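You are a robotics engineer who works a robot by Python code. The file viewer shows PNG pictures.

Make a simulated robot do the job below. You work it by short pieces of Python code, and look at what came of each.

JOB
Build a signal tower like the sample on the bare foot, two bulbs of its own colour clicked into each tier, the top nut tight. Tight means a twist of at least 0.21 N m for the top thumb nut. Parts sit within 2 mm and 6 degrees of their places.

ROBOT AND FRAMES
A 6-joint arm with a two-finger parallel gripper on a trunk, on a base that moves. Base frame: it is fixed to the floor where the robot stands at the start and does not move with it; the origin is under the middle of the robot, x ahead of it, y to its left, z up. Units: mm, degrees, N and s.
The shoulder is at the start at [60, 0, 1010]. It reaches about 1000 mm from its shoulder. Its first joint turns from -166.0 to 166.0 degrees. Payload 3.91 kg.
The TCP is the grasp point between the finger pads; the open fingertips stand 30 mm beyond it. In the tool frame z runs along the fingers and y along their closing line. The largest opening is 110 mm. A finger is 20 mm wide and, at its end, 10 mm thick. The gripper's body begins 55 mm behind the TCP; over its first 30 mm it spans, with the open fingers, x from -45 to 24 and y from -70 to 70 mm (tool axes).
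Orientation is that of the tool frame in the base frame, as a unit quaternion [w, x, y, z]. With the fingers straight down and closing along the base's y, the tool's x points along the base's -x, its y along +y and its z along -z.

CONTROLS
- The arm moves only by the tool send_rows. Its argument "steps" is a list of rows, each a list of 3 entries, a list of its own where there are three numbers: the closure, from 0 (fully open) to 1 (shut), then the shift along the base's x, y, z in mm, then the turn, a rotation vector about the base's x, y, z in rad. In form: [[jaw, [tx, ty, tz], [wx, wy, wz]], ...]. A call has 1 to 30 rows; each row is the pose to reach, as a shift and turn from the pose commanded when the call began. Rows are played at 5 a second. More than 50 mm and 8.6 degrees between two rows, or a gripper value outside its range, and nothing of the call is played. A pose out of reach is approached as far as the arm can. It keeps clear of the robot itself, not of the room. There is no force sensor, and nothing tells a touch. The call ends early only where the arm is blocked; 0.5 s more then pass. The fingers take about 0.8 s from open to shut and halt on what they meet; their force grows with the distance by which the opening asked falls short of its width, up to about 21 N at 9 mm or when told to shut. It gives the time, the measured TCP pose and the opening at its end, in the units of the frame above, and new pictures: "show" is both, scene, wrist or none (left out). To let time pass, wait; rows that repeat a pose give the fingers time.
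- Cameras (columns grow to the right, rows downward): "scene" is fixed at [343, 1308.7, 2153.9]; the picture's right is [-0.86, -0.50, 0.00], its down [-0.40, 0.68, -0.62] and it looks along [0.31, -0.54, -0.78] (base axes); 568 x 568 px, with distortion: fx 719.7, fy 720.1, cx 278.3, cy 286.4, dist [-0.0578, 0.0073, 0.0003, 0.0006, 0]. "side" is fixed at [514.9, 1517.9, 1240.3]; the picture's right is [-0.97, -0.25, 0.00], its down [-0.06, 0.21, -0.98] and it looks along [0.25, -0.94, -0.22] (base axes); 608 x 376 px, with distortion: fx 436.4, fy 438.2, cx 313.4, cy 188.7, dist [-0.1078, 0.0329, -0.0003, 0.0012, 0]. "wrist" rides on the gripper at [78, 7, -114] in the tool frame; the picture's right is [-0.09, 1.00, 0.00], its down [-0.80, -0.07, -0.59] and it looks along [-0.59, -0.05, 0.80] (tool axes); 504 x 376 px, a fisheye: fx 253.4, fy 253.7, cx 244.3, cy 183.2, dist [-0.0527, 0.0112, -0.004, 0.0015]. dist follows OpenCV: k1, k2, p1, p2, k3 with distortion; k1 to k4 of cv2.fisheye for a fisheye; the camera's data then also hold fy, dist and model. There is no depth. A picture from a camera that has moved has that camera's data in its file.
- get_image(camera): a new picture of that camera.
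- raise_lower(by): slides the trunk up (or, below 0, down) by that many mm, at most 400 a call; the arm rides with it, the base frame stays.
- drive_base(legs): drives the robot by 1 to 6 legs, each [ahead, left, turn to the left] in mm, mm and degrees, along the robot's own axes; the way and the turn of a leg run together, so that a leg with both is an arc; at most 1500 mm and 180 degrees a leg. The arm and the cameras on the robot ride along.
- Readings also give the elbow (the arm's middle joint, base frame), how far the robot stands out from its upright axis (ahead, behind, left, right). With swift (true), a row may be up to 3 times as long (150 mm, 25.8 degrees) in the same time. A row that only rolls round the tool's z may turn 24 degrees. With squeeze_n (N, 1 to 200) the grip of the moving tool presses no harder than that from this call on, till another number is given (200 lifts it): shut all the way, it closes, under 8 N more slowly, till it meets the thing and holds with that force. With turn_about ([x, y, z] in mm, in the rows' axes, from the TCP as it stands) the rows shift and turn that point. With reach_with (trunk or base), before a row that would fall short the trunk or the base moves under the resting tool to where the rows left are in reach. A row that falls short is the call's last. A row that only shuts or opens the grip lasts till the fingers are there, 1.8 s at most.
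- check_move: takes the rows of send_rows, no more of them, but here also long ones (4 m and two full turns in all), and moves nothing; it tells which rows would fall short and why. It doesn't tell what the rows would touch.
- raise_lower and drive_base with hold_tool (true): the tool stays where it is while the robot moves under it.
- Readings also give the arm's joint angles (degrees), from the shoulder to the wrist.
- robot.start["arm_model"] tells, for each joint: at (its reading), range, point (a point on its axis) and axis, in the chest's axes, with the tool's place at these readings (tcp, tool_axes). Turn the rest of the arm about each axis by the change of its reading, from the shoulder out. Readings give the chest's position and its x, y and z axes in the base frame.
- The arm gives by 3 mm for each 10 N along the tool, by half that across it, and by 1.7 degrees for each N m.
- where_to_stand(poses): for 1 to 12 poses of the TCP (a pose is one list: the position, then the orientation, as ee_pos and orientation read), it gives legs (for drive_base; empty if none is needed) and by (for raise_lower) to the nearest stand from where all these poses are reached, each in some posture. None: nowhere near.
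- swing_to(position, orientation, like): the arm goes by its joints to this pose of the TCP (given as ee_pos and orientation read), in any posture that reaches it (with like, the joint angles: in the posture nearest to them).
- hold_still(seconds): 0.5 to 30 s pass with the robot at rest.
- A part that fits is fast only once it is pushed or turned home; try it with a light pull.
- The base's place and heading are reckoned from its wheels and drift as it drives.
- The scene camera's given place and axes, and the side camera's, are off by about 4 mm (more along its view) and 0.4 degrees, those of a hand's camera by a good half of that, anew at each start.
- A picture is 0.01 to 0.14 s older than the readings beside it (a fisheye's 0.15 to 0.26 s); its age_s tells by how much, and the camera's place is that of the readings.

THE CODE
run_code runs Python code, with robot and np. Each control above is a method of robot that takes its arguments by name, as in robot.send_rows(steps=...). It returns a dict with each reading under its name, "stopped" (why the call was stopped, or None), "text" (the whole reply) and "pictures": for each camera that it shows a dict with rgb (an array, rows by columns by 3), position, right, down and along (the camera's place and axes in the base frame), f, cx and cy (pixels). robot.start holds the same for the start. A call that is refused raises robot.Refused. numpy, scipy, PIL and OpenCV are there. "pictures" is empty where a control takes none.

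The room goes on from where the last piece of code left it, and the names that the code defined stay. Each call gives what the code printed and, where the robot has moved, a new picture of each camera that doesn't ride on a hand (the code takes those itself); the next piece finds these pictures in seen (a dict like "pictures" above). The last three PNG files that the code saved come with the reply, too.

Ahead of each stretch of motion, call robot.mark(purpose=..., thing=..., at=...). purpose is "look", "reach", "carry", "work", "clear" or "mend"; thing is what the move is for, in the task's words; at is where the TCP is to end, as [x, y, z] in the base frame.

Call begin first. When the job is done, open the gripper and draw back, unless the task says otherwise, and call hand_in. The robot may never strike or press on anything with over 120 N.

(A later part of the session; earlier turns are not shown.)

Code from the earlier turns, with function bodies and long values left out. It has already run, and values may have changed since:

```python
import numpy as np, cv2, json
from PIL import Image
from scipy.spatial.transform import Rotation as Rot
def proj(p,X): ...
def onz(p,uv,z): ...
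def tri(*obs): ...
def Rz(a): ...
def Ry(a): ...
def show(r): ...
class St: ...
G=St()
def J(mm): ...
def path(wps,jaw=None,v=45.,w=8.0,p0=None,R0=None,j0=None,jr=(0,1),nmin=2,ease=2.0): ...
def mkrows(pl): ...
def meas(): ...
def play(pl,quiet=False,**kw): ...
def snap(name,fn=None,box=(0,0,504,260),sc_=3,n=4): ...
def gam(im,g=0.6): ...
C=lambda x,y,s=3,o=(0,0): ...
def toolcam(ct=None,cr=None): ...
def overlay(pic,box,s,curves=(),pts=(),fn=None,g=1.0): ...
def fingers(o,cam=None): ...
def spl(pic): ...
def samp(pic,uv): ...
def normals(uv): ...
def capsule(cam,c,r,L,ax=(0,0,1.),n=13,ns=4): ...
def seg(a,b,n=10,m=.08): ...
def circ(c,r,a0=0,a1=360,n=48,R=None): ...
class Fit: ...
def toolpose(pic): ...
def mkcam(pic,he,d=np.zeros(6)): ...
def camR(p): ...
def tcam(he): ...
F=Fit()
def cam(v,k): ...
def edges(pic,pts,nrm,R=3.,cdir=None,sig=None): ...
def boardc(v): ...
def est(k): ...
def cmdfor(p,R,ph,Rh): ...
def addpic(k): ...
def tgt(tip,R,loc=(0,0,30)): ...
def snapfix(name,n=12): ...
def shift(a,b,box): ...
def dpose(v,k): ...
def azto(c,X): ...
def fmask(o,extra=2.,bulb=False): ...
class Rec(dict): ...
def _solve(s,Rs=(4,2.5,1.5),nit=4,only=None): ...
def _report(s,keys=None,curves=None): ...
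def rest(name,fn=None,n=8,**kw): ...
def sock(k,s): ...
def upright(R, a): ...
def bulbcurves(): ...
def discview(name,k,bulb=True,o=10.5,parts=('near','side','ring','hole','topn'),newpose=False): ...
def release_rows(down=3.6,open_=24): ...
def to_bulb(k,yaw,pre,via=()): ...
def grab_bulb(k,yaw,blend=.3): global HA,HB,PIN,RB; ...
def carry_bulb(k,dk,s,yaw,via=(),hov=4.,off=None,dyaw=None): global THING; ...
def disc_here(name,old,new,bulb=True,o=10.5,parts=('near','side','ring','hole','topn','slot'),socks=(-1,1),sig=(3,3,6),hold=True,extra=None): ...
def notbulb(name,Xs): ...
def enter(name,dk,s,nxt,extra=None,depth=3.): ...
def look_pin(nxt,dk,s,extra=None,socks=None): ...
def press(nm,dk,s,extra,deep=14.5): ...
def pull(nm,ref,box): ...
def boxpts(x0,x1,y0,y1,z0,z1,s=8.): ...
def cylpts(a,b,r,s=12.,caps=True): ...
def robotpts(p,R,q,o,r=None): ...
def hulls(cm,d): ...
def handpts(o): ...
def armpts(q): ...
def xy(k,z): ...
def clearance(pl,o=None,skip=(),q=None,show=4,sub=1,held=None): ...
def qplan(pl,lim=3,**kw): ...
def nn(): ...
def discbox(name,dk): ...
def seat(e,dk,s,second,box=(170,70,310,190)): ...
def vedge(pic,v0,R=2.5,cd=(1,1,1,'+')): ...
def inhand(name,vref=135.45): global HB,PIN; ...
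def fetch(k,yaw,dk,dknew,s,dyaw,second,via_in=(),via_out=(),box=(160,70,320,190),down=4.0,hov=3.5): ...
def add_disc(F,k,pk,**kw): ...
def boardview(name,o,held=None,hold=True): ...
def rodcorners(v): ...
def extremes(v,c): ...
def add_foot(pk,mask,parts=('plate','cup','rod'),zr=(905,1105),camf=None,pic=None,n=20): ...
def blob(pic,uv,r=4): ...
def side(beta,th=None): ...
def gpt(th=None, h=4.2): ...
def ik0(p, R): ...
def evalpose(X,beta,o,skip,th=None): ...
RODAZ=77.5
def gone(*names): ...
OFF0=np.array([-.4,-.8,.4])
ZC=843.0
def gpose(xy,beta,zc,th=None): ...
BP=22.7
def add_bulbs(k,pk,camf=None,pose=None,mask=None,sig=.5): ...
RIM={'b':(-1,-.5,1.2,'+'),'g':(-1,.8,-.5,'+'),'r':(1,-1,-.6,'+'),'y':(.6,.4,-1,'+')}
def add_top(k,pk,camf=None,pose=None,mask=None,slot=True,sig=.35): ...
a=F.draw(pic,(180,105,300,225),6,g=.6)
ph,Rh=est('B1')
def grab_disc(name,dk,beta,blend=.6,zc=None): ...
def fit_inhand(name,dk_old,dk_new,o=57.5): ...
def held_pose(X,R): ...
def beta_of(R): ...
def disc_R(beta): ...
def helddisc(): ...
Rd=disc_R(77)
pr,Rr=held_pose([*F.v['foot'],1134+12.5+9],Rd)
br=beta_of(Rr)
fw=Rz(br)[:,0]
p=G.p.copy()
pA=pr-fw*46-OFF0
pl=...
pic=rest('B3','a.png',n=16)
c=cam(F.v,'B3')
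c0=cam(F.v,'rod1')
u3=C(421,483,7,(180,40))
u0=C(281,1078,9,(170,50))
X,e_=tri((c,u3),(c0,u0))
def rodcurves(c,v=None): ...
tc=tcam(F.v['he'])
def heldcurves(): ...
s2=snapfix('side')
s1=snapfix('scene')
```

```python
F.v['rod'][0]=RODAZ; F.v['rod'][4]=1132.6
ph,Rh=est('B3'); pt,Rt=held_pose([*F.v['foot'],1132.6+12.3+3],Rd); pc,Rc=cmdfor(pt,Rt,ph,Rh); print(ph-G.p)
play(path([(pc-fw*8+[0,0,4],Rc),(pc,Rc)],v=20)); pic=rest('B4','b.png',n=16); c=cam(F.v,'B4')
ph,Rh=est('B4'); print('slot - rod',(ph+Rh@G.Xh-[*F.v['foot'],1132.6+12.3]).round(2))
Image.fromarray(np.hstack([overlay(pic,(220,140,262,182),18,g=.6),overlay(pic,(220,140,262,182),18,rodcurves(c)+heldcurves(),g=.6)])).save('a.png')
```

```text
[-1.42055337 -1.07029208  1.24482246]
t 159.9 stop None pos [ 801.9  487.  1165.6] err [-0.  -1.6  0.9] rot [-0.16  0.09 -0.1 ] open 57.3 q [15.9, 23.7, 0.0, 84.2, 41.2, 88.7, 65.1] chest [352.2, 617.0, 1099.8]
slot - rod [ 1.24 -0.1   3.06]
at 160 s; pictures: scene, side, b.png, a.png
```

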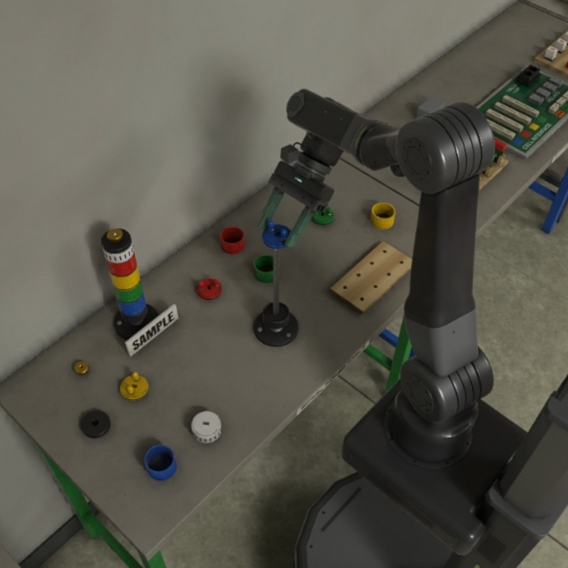

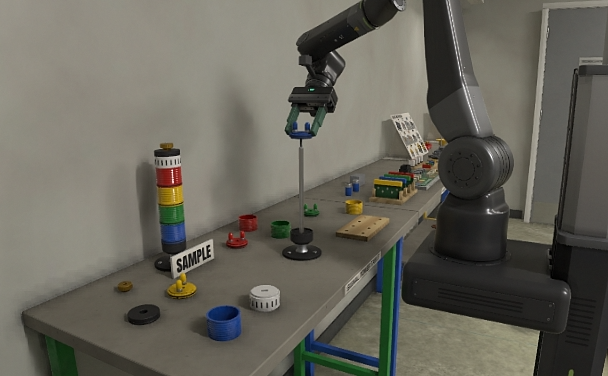

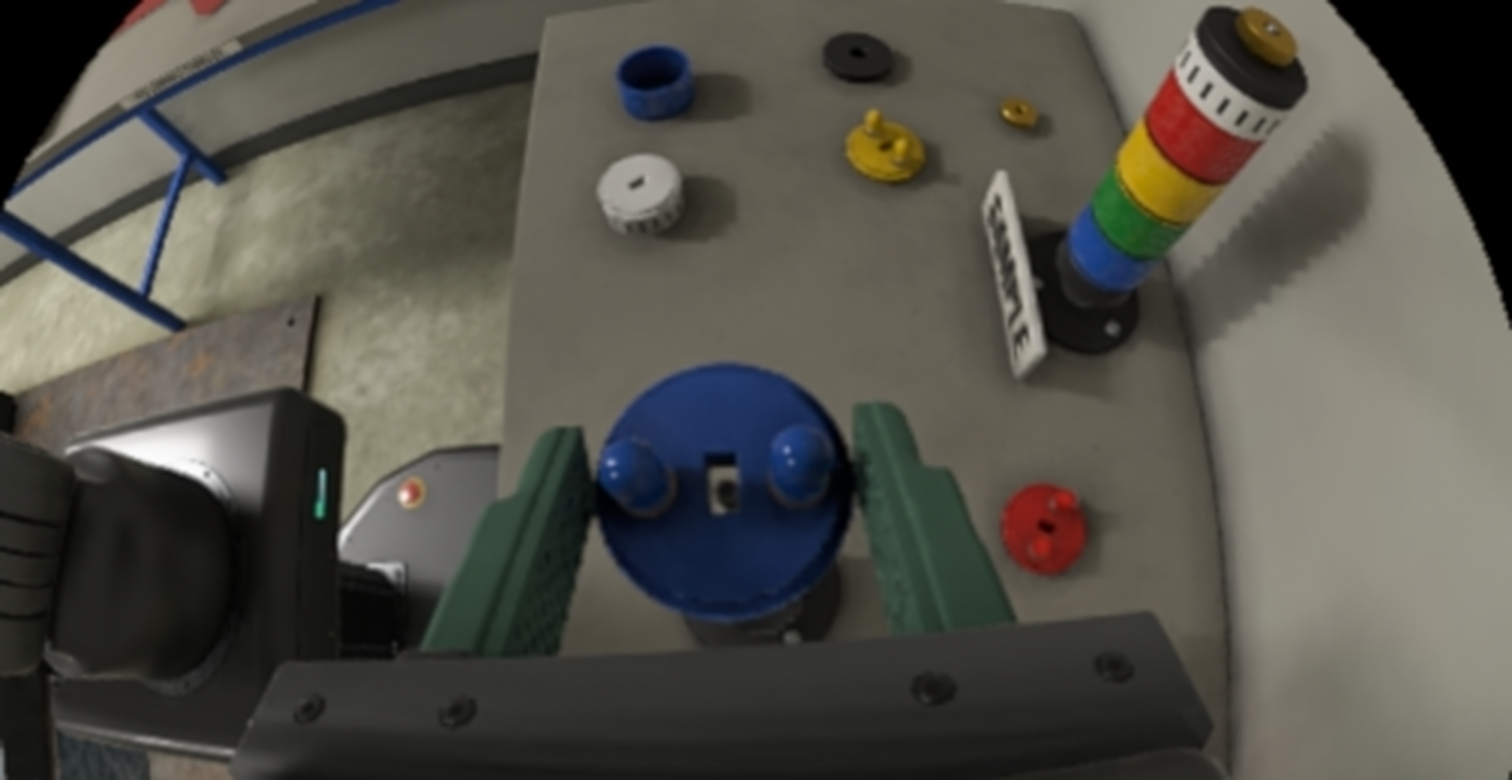

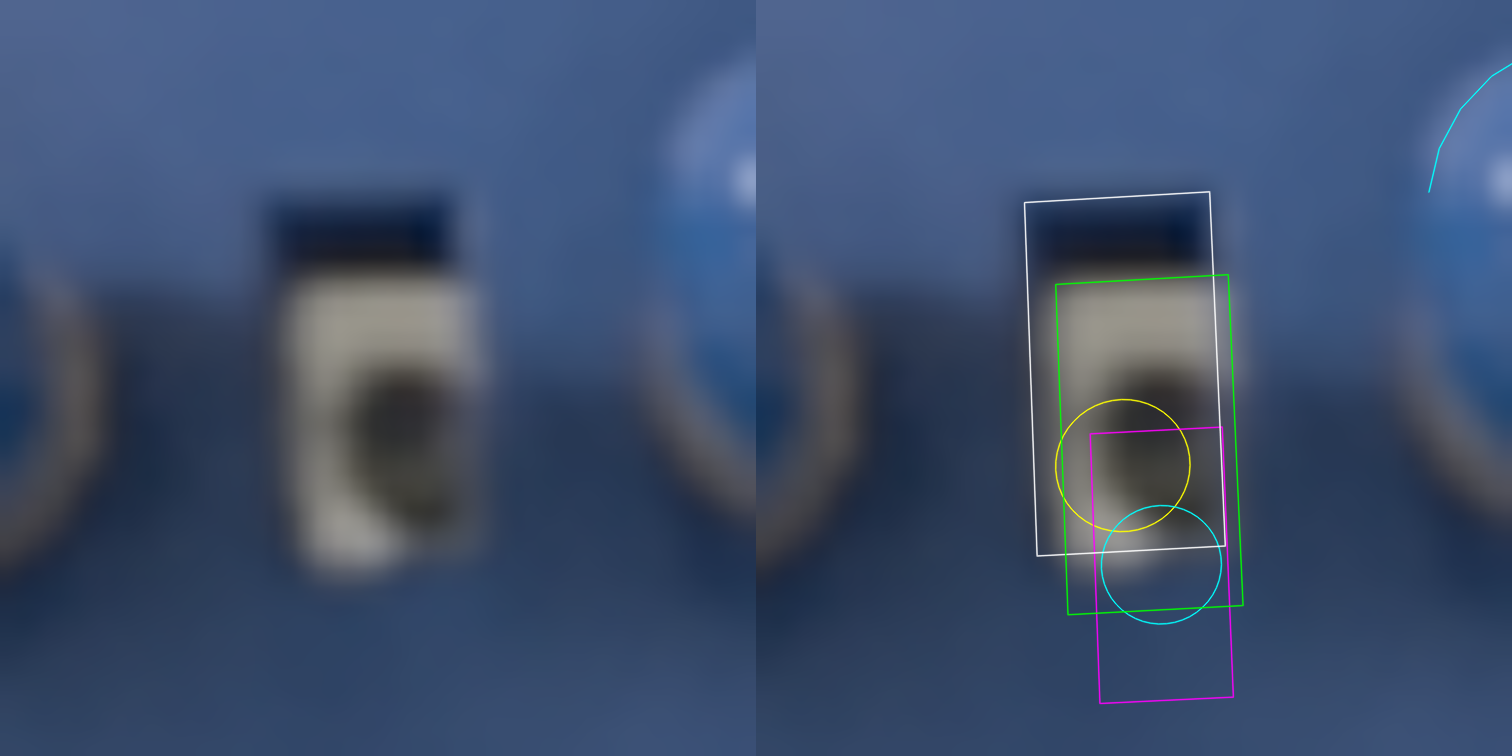

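```python
def tip_offset(name,uv,ztop=None):
    """rod tip relative to the held part's axis, in base axes, from the pixel of the tip's top centre"""
    c=cam(F.v,name); X=onz(c,uv,F.v['rod'][4] if ztop is None else ztop); S_=c['tp']+c['tR']@G.Xh; ax=c['tR']@G.Rh[:,2]
    S_=S_+ax*(X[2]-S_[2])/ax[2]; return (X-S_)
d=tip_offset('B4',C(410,428,18,(220,140))); print(d,d@fw)
robot.mark(purpose='carry',thing='blue tier disc',at=list(held_pose([*F.v['foot'],909.3],Rd)[0]))
a=G.p+d; G.off0=meas()[0]-G.p
play([(1.,a-[0,0,z],G.R) for z in(0.5,2,5,10,15,18)])
pic=rest('B5',n=16); c=cam(F.v,'B5'); print('lag',meas()[0]-G.p-G.off0)
Image.fromarray(np.hstack([overlay(pic,(220,140,262,182),18,g=.6),overlay(pic,(220,140,262,182),18,rodcurves(c)+heldcurves(),g=.6)])).save('a.png')
Image.fromarray(overlay(pic,(195,115,290,220),8,heldcurves(),g=.6)).save('b.png')
```

```text
[0.75479498 1.08730805 0.        ] 1.2145305926110541
t 162.0 stop None pos [ 801.4  487.6 1149.9] err [-1.3 -2.1  3.2] rot [-0.23  0.17 -0.08] open 57.3 q [15.8, 25.2, 0.0, 85.3, 41.3, 86.9, 63.6] chest [351.8, 617.1, 1099.8]
lag [-1.25479498 -0.18730805  2.2       ]
at 163 s; pictures: scene, side, a.png, b.png
```

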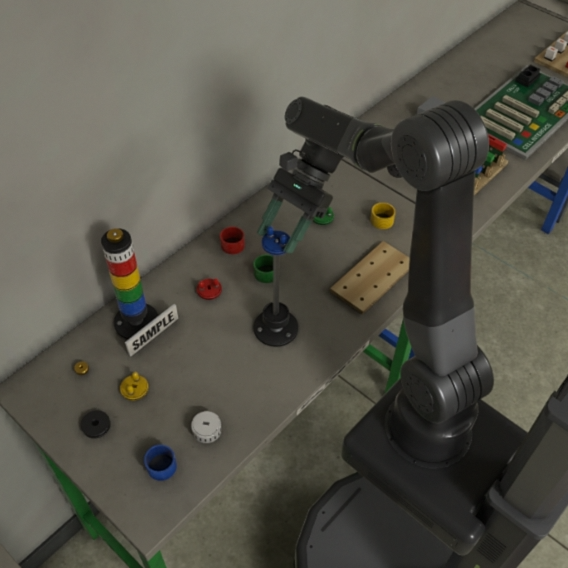

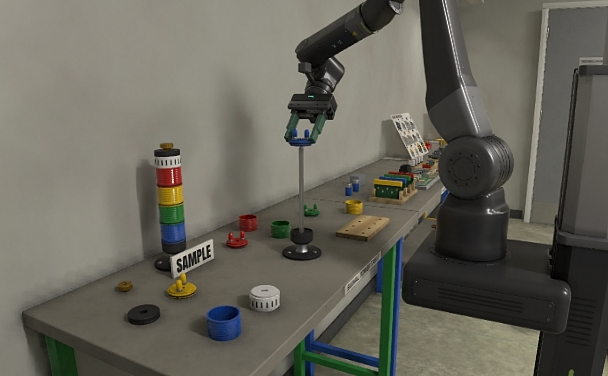

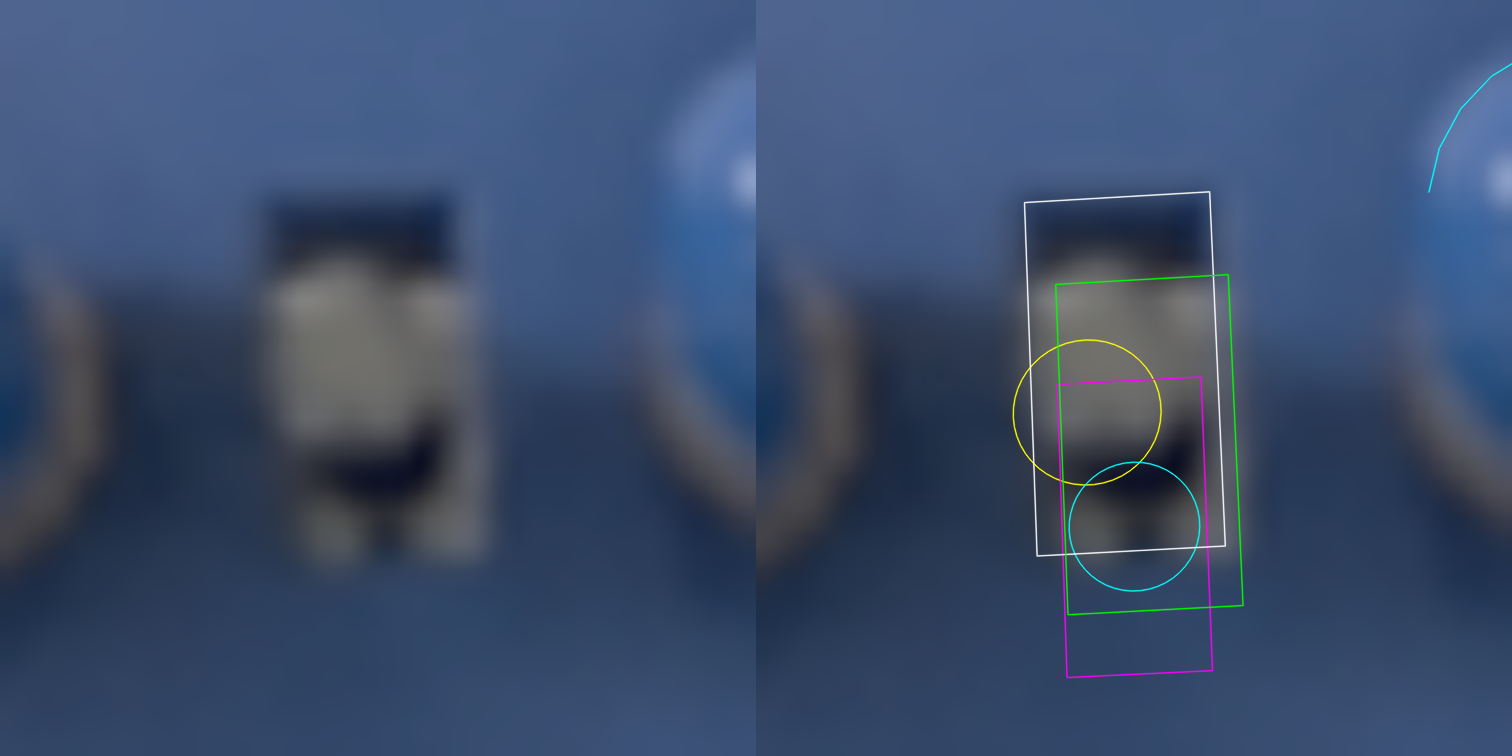

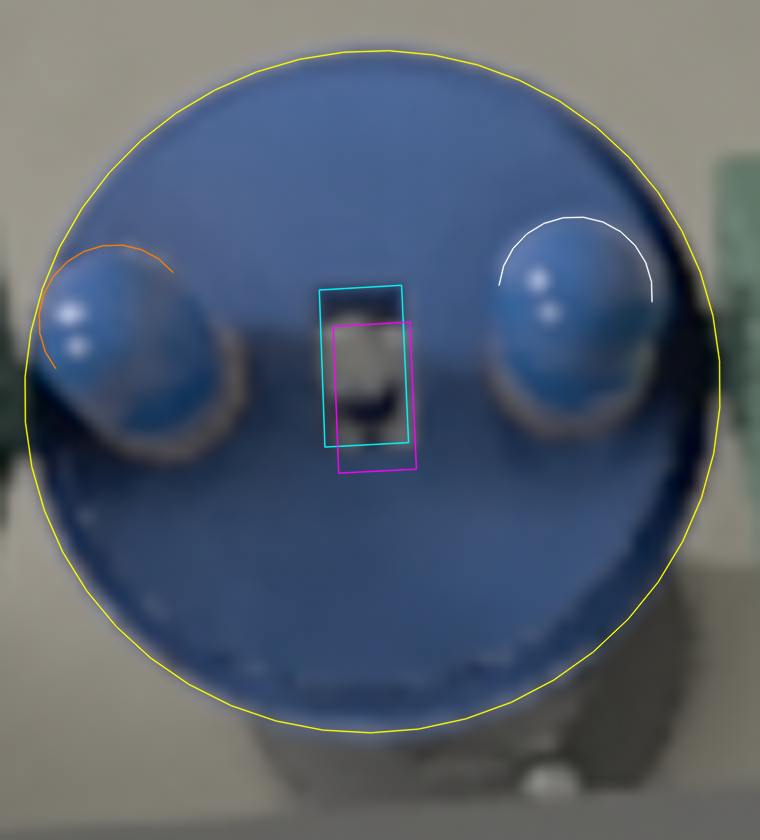

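```python
rt=np.array([fw[1],-fw[0],0])
a=G.p-rt*1.0+fw*.3
play([(1.,a-[0,0,z],G.R) for z in(1.5,4)])
pic=rest('B6',n=24); c=cam(F.v,'B6'); print('lag',meas()[0]-G.p-G.off0)
def stretch(pic,box,s,lo=20,hi=120):
    A_=np.clip((pic['f32'][box[1]:box[3],box[0]:box[2]].mean(2)-lo)/(hi-lo),0,1)*255
    return np.repeat(cv2.resize(A_,None,fx=s,fy=s,interpolation=cv2.INTER_CUBIC).clip(0,255).astype(np.uint8)[...,None],3,2)
Image.fromarray(np.hstack([stretch(pic,(227,142,255,182),18,5,110),stretch(G.pics['B5'],(227,142,255,182),18,5,110),overlay(pic,(227,142,255,182),18,rodcurves(c)+heldcurves(),g=.6)])).save('a.png')
s2=snapfix('side'); Image.fromarray(overlay(s2,(280,115,325,165),18,g=.7)).save('b.png')
```

```text
t 163.2 stop None pos [ 803.   488.5 1144.1] err [ 1.3 -1.7  1.4] rot [-0.16  0.09 -0.1 ] open 57.3 q [15.7, 25.3, 0.0, 85.8, 41.4, 86.1, 63.2] chest [352.2, 617.0, 1099.8]
lag [1.16666218 0.12185928 0.5       ]
at 164 s; pictures: scene, side, a.png, b.png
```

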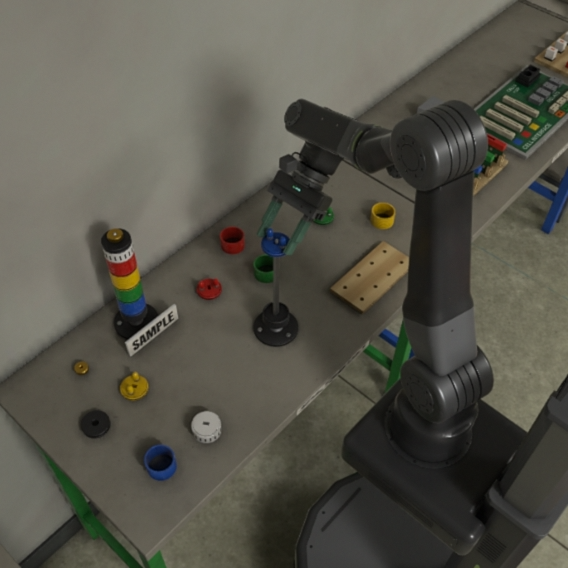

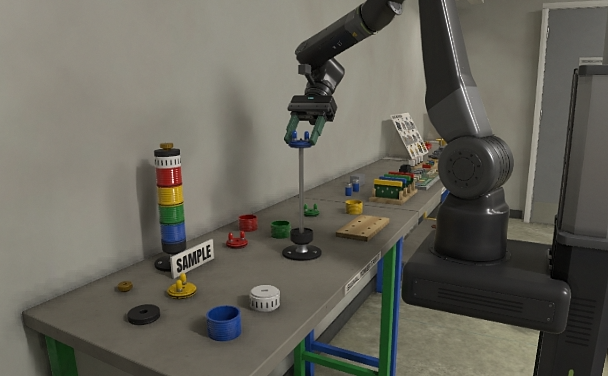

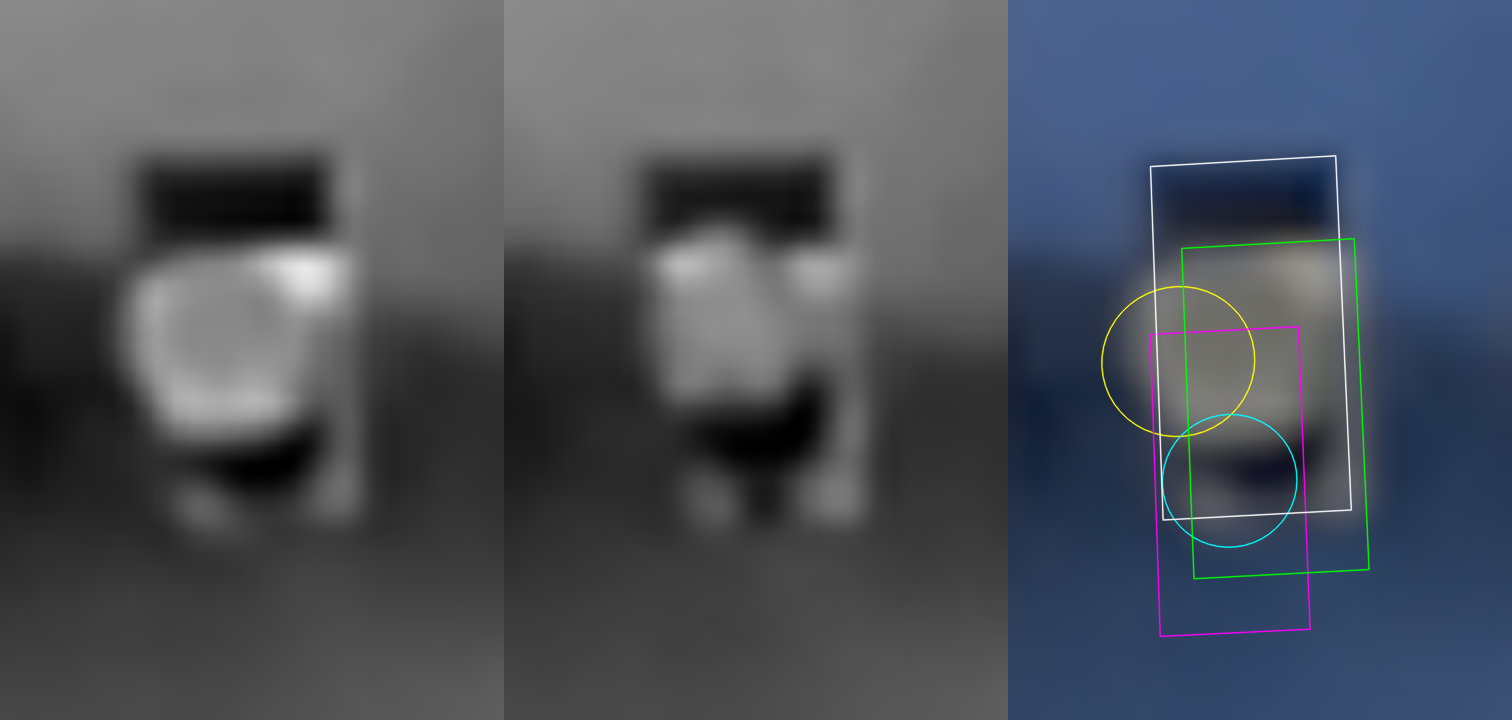

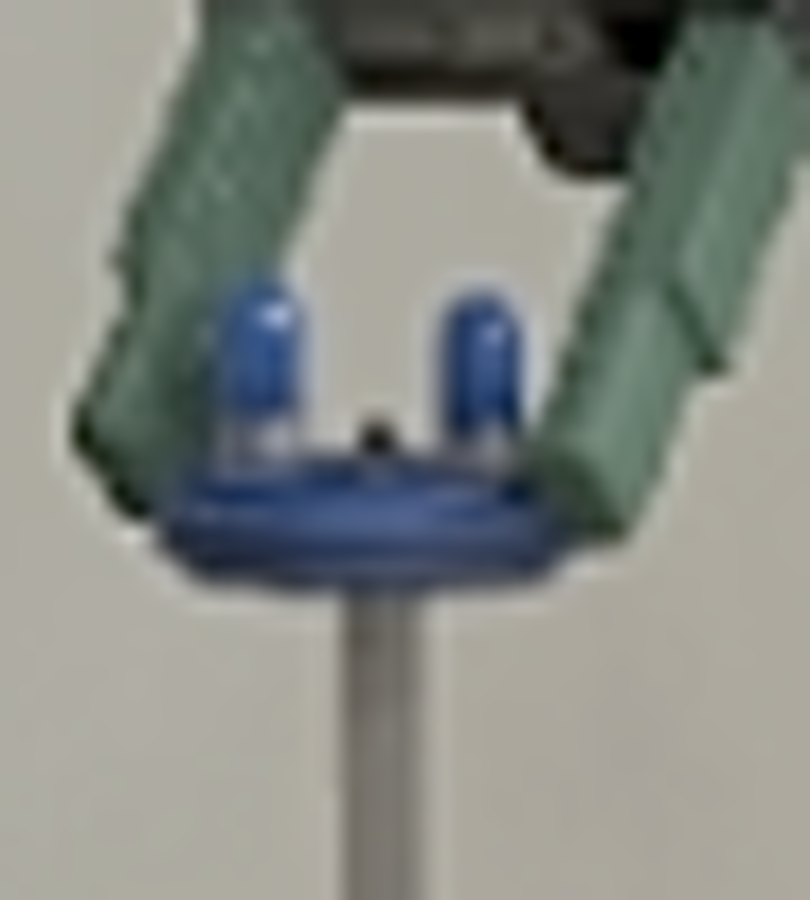

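```python
from scipy.special import erf
def tipfit(name,uv0,r_mm=2.95):
    pic=G.pics[name]; c=cam(F.v,name); uv=np.array(uv0,float); rp=253.5*r_mm/np.linalg.norm(np.array([*F.v['foot'],F.v['rod'][4]])-c['position'])
    an=np.radians(np.arange(0,360,15)); n=np.c_[np.cos(an),np.sin(an)]
    for it in range(4):
        off,st=edges(pic,uv+n*rp,n,1.5,(-1,-1,-.3,'+')); ok=st>6
        Jm=np.c_[n,np.ones(len(n))][ok]; wt=np.minimum(st[ok],25)/25
        sol=np.linalg.lstsq(np.vstack([Jm*wt[:,None],[0,0,1.]]),np.r_[off[ok]*wt,0],rcond=None)[0]; uv+=sol[:2]
    return uv,rp+sol[2],int(ok.sum())
uv,rp,n_=tipfit('B6',C(216,344,18,(227,142))); d=tip_offset('B6',uv); print(uv,rp,n_,'fwd',d@fw,'right',d@rt)
a=G.p+fw*(d@fw)+rt*np.clip(d@rt,-.4,.4)
play([(1.,a,G.R),(1.,a,G.R)])
pic=rest('B7',n=24); c=cam(F.v,'B7'); print('lag',meas()[0]-G.p-G.off0)
uv,rp,n_=tipfit('B7',uv-[0,2]); d=tip_offset('B7',uv); print(uv,rp,n_,'fwd',d@fw,'right',d@rt)
def tipimg(name,uv,rp,box=(227,138,255,178),s=18):
    pic=G.pics[name]; an=np.linspace(0,6.3,40)
    return np.hstack([stretch(pic,box,s,5,130),overlay(pic,box,s,[uv+rp*np.c_[np.cos(an),np.sin(an)]]+heldcurves(),g=.6)])
Image.fromarray(tipimg('B7',uv,rp)).save('a.png')
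```

```text
[238.93375417 160.44041184] 5.423068258376712 21 fwd -1.5630302388669282 right -0.22224433466468288
t 164.2 stop None pos [ 801.2  488.1 1145.3] err [-0.  -0.6  2.6] rot [-0.16  0.09 -0.1 ] open 57.3 q [15.9, 25.2, 0.0, 85.8, 41.3, 86.3, 63.1] chest [352.2, 616.9, 1099.8]
lag [0.09200232 1.41064194 1.5       ]
[239.69081839 158.13544777] 5.467017499765164 24 fwd 0.15469183991093594 right 0.23559310793691654
at 165 s; pictures: scene, side, a.png
```

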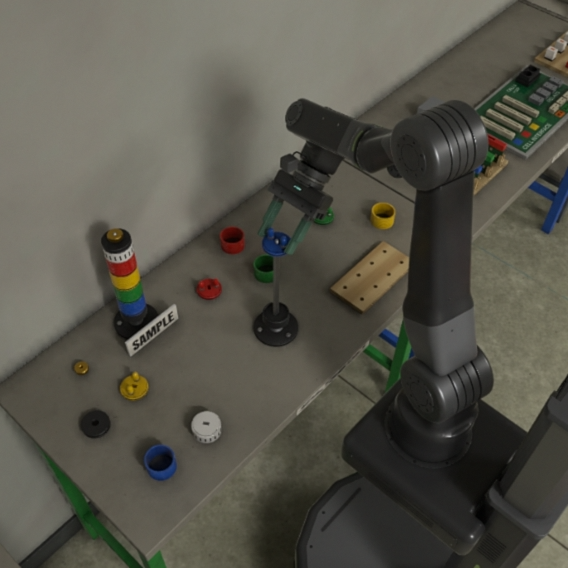

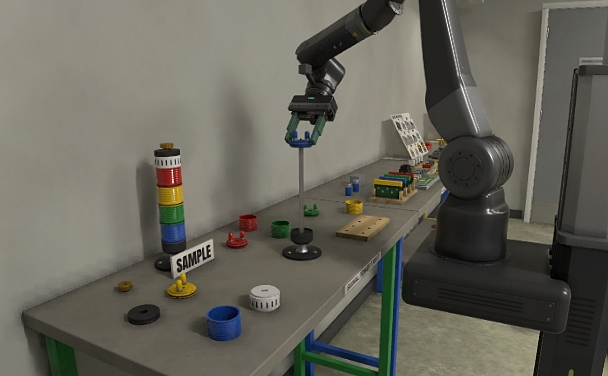

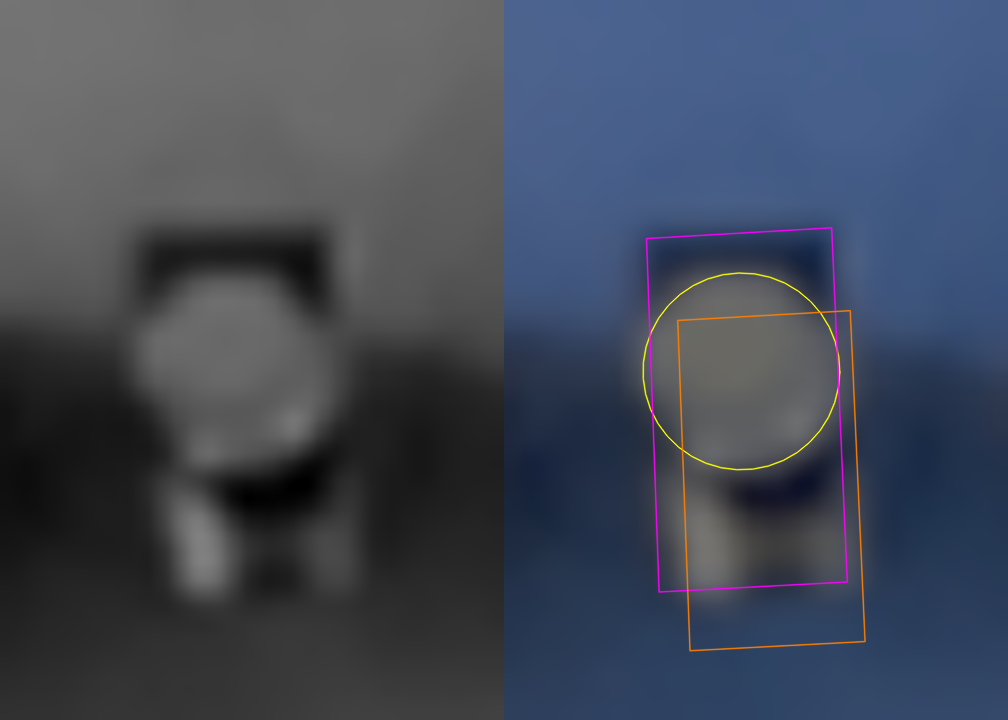

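```python
a=G.p+fw*.2+rt*.1; off1=meas()[0]-G.p
play([(1.,a-[0,0,z],G.R) for z in(1.5,3,5,7)])
pic=rest('B8',n=16); print('lag',meas()[0]-G.p-off1)
uv,rp,n_=tipfit('B8',uv-[.5,2]); d=tip_offset('B8',uv); print(uv,rp,n_,'fwd',d@fw,'right',d@rt)
Image.fromarray(tipimg('B8',uv,rp)).save('a.png')
s2=snapfix('side'); Image.fromarray(np.hstack([overlay(s2,(280,115,325,165),16,g=.7),overlay(pic,(195,115,290,215),8,heldcurves(),g=.6)])).save('b.png')
```

```text
t 165.8 stop None pos [ 800.6  488.6 1138.2] err [-0.8 -0.3  2.5] rot [-0.16  0.09 -0.1 ] open 57.3 q [15.9, 25.8, 0.0, 86.4, 41.4, 85.4, 62.2] chest [352.3, 617.1, 1099.8]
lag [-0.83738514  0.22357629  0.        ]
[239.24562504 156.40437729] 5.453073430610752 23 fwd -0.7800051136336653 right 0.5677324136422517
at 166 s; pictures: scene, side, a.png, b.png
```

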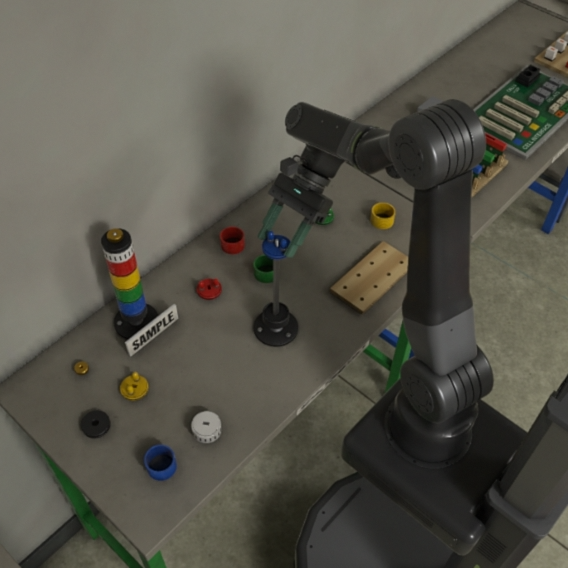

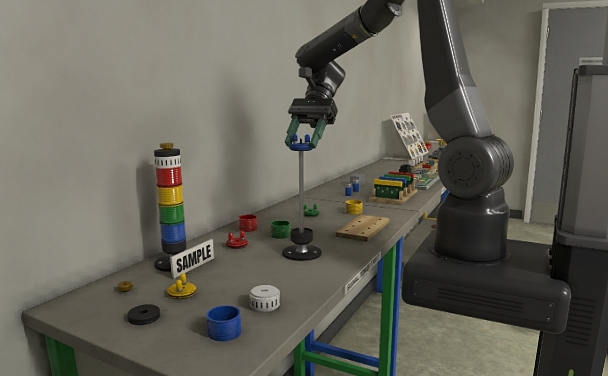

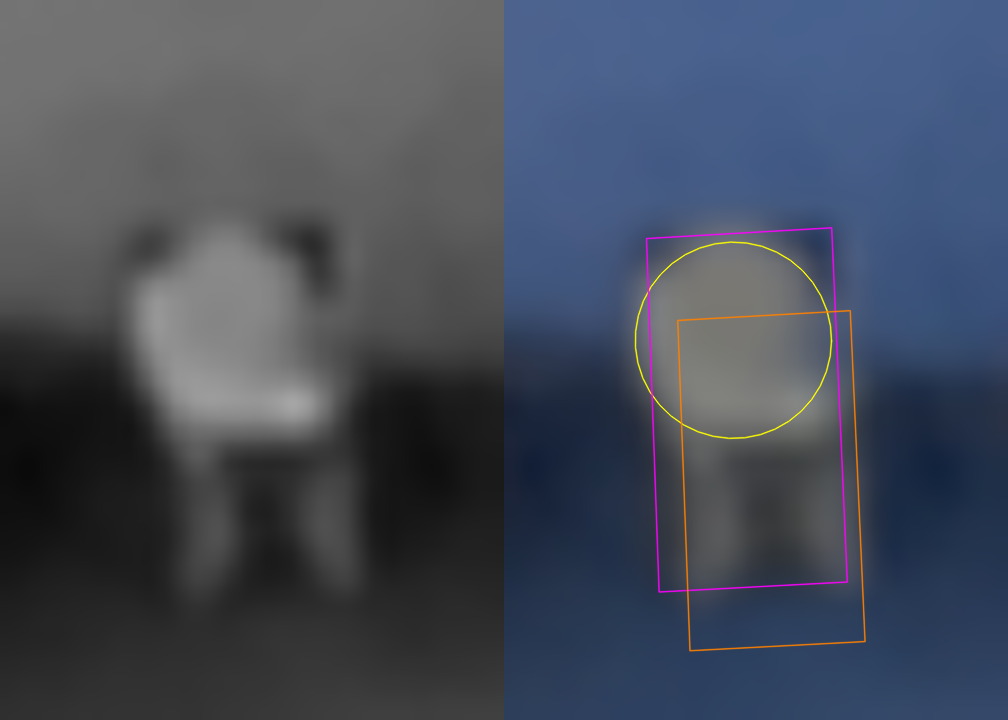

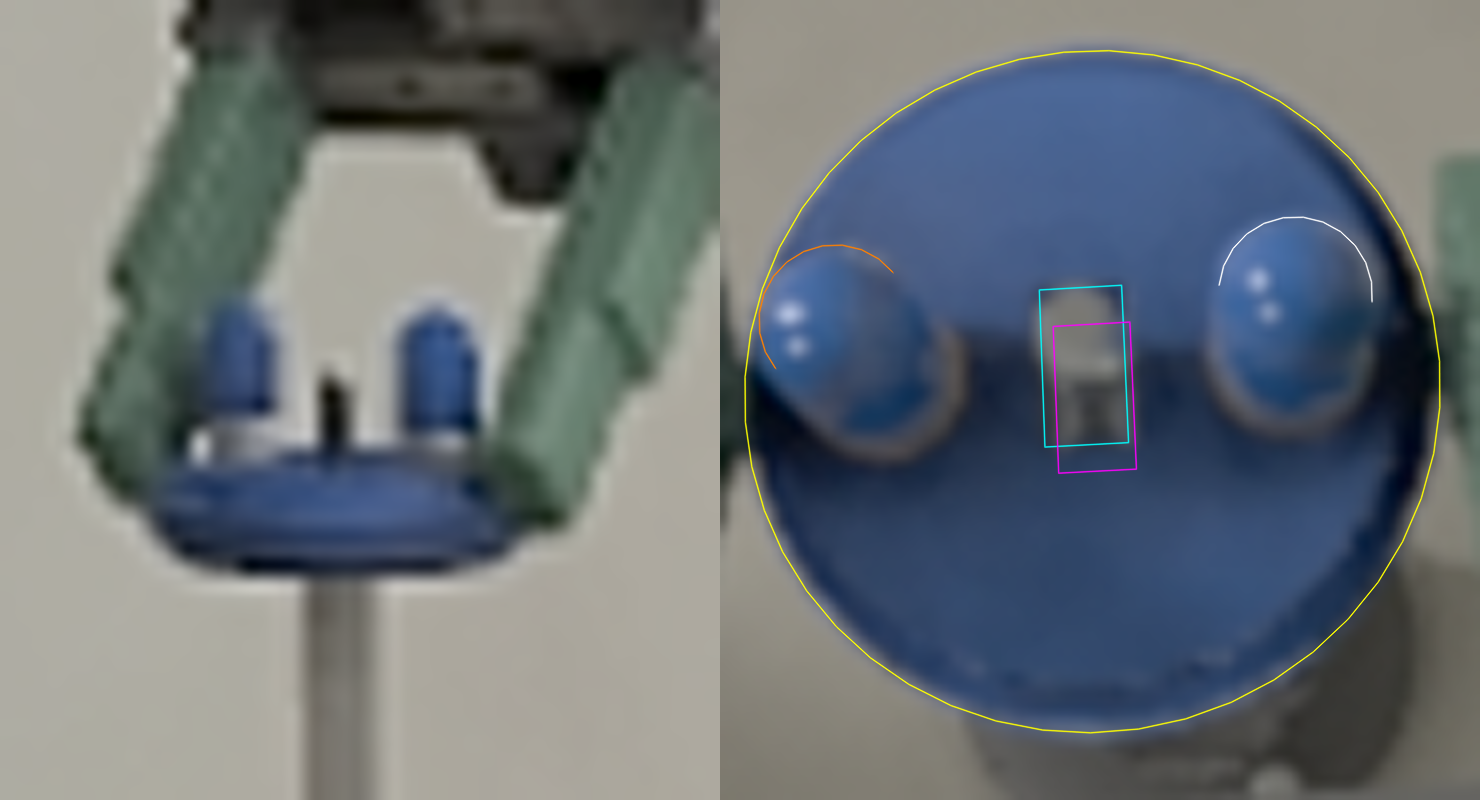

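```python
def held_z(name): ph,Rh=est(name); return (ph+Rh@G.Xh)[2]
zs=np.mean([held_z(k)-G.pics[k]['cp'][2] for k in('B4','B6','B7','B8')]); G.dz=zs; print('disc top now',G.p[2]+zs, 'cmd xy',G.p[:2])
top=G.p.copy()
pl=path([(top-[0,0,50],None)],v=12,ease=2.5)
full=path([(top-[0,0,G.p[2]+zs-909.3],None)],v=20); clearance(full,o=57,show=8,skip={('finger','footcup')})
play(pl); pic=rest('B9','a.png',n=8); print('lag',meas()[0]-G.p-off1)
Image.fromarray(overlay(pic,(195,115,290,215),8,heldcurves(),g=.6)).save('b.png')
```

```text
disc top now 1119.524695942265 cmd xy [801.35269117 488.88136133]
n 13 q [16. 27. 87. 42. 64. 41.] [16. 50. 92. 47. 84. 62.] ikerr 0.0 dq [0. 2. 1. 1. 2. 2.]
  clear [('camera-rod', 14, 8), ('finger-rod', 21, 0), ('body-rod', 25, 3), ('finger-foot', 41, 12), ('flange-rod', 50, 6), ('finger-table', 56, 12), ('body-footcup', 60, 12), ('fork-rod', 66, 12)]
t 167.9 stop None pos [ 802.   489.3 1087.8] err [0.6 0.4 2.1] rot [-0.16  0.09 -0.1 ] open 57.3 q [15.8, 30.4, 0.0, 89.3, 42.1, 79.8, 57.3] chest [352.4, 616.9, 1099.8]
lag [ 0.46261486  0.82357629 -0.1       ]
at 168 s; pictures: scene, side, a.png, b.png
```

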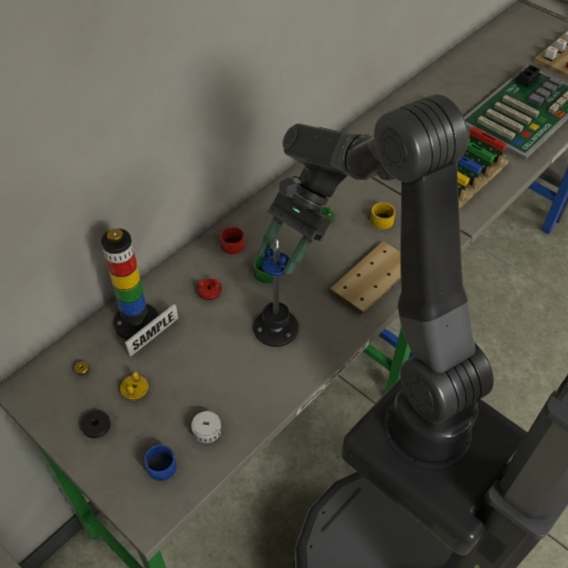

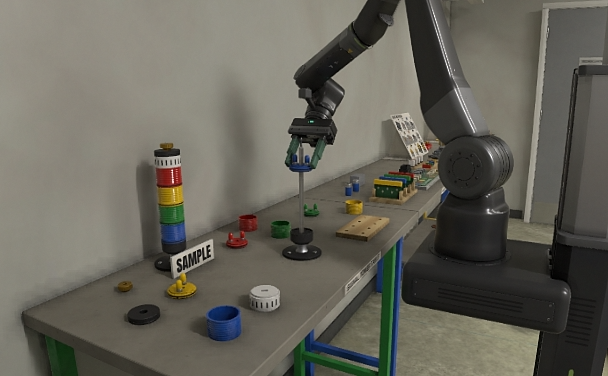

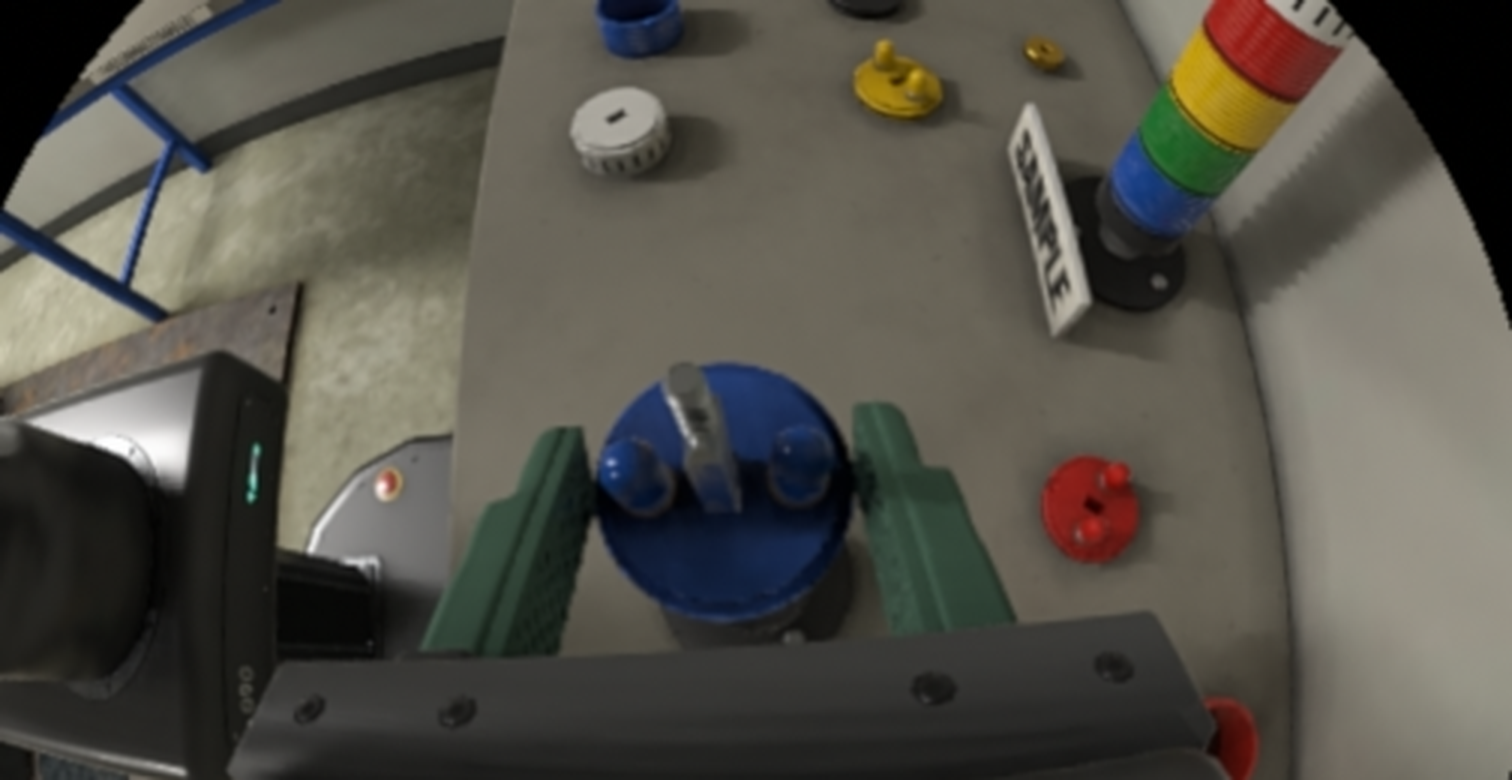

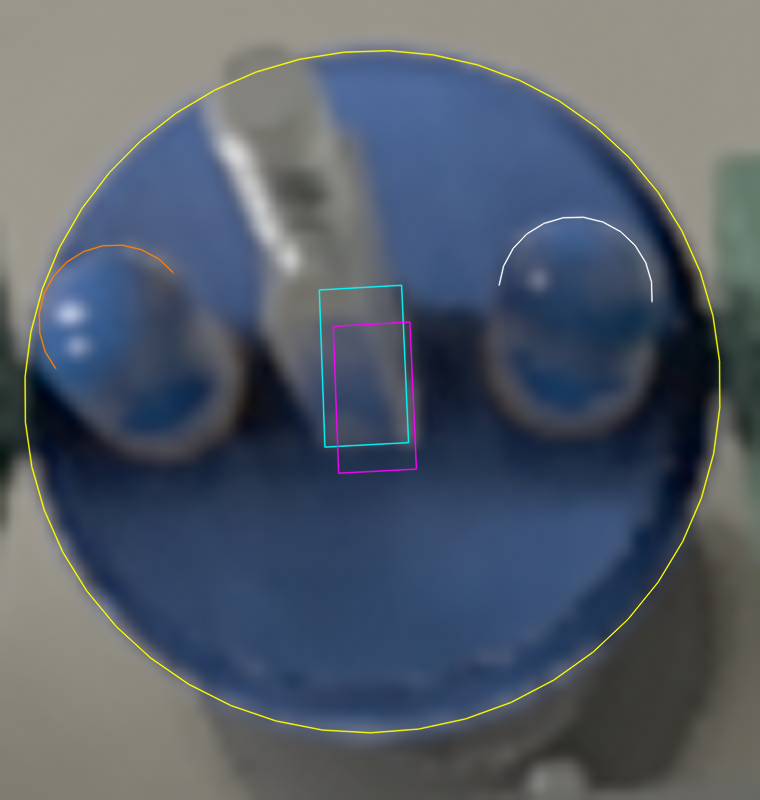

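```python
tgtz=909.3+7-G.dz
play(path([(np.array([G.p[0]+.2,G.p[1],tgtz]),None)],v=20,ease=3)); pic=rest('B10','a.png',n=8); print('lag',meas()[0]-G.p-off1,'disc top',held_z('B10'))
s2=snapfix('side'); Image.fromarray(np.hstack([overlay(s2,(275,200,330,262),13,g=.6),overlay(pic,(195,115,290,215),8,heldcurves(),g=.6)[:800]][:1])).save('b.png')
Image.fromarray(overlay(pic,(195,115,290,215),8,heldcurves(),g=.6)).save('c.png')
```

```text
t 171.0 stop None pos [802.2 487.8 933.1] err [ 0.6 -1.1  0.6] rot [-0.24  0.02 -0.14] open 57.3 q [16.4, 48.4, 0.0, 92.4, 46.5, 64.9, 41.6] chest [352.6, 616.7, 1099.8]
lag [ 0.76261486 -0.27642371 -1.87530406] disc top 915.1949594621695
at 172 s; pictures: scene, side, a.png, b.png, c.png
```

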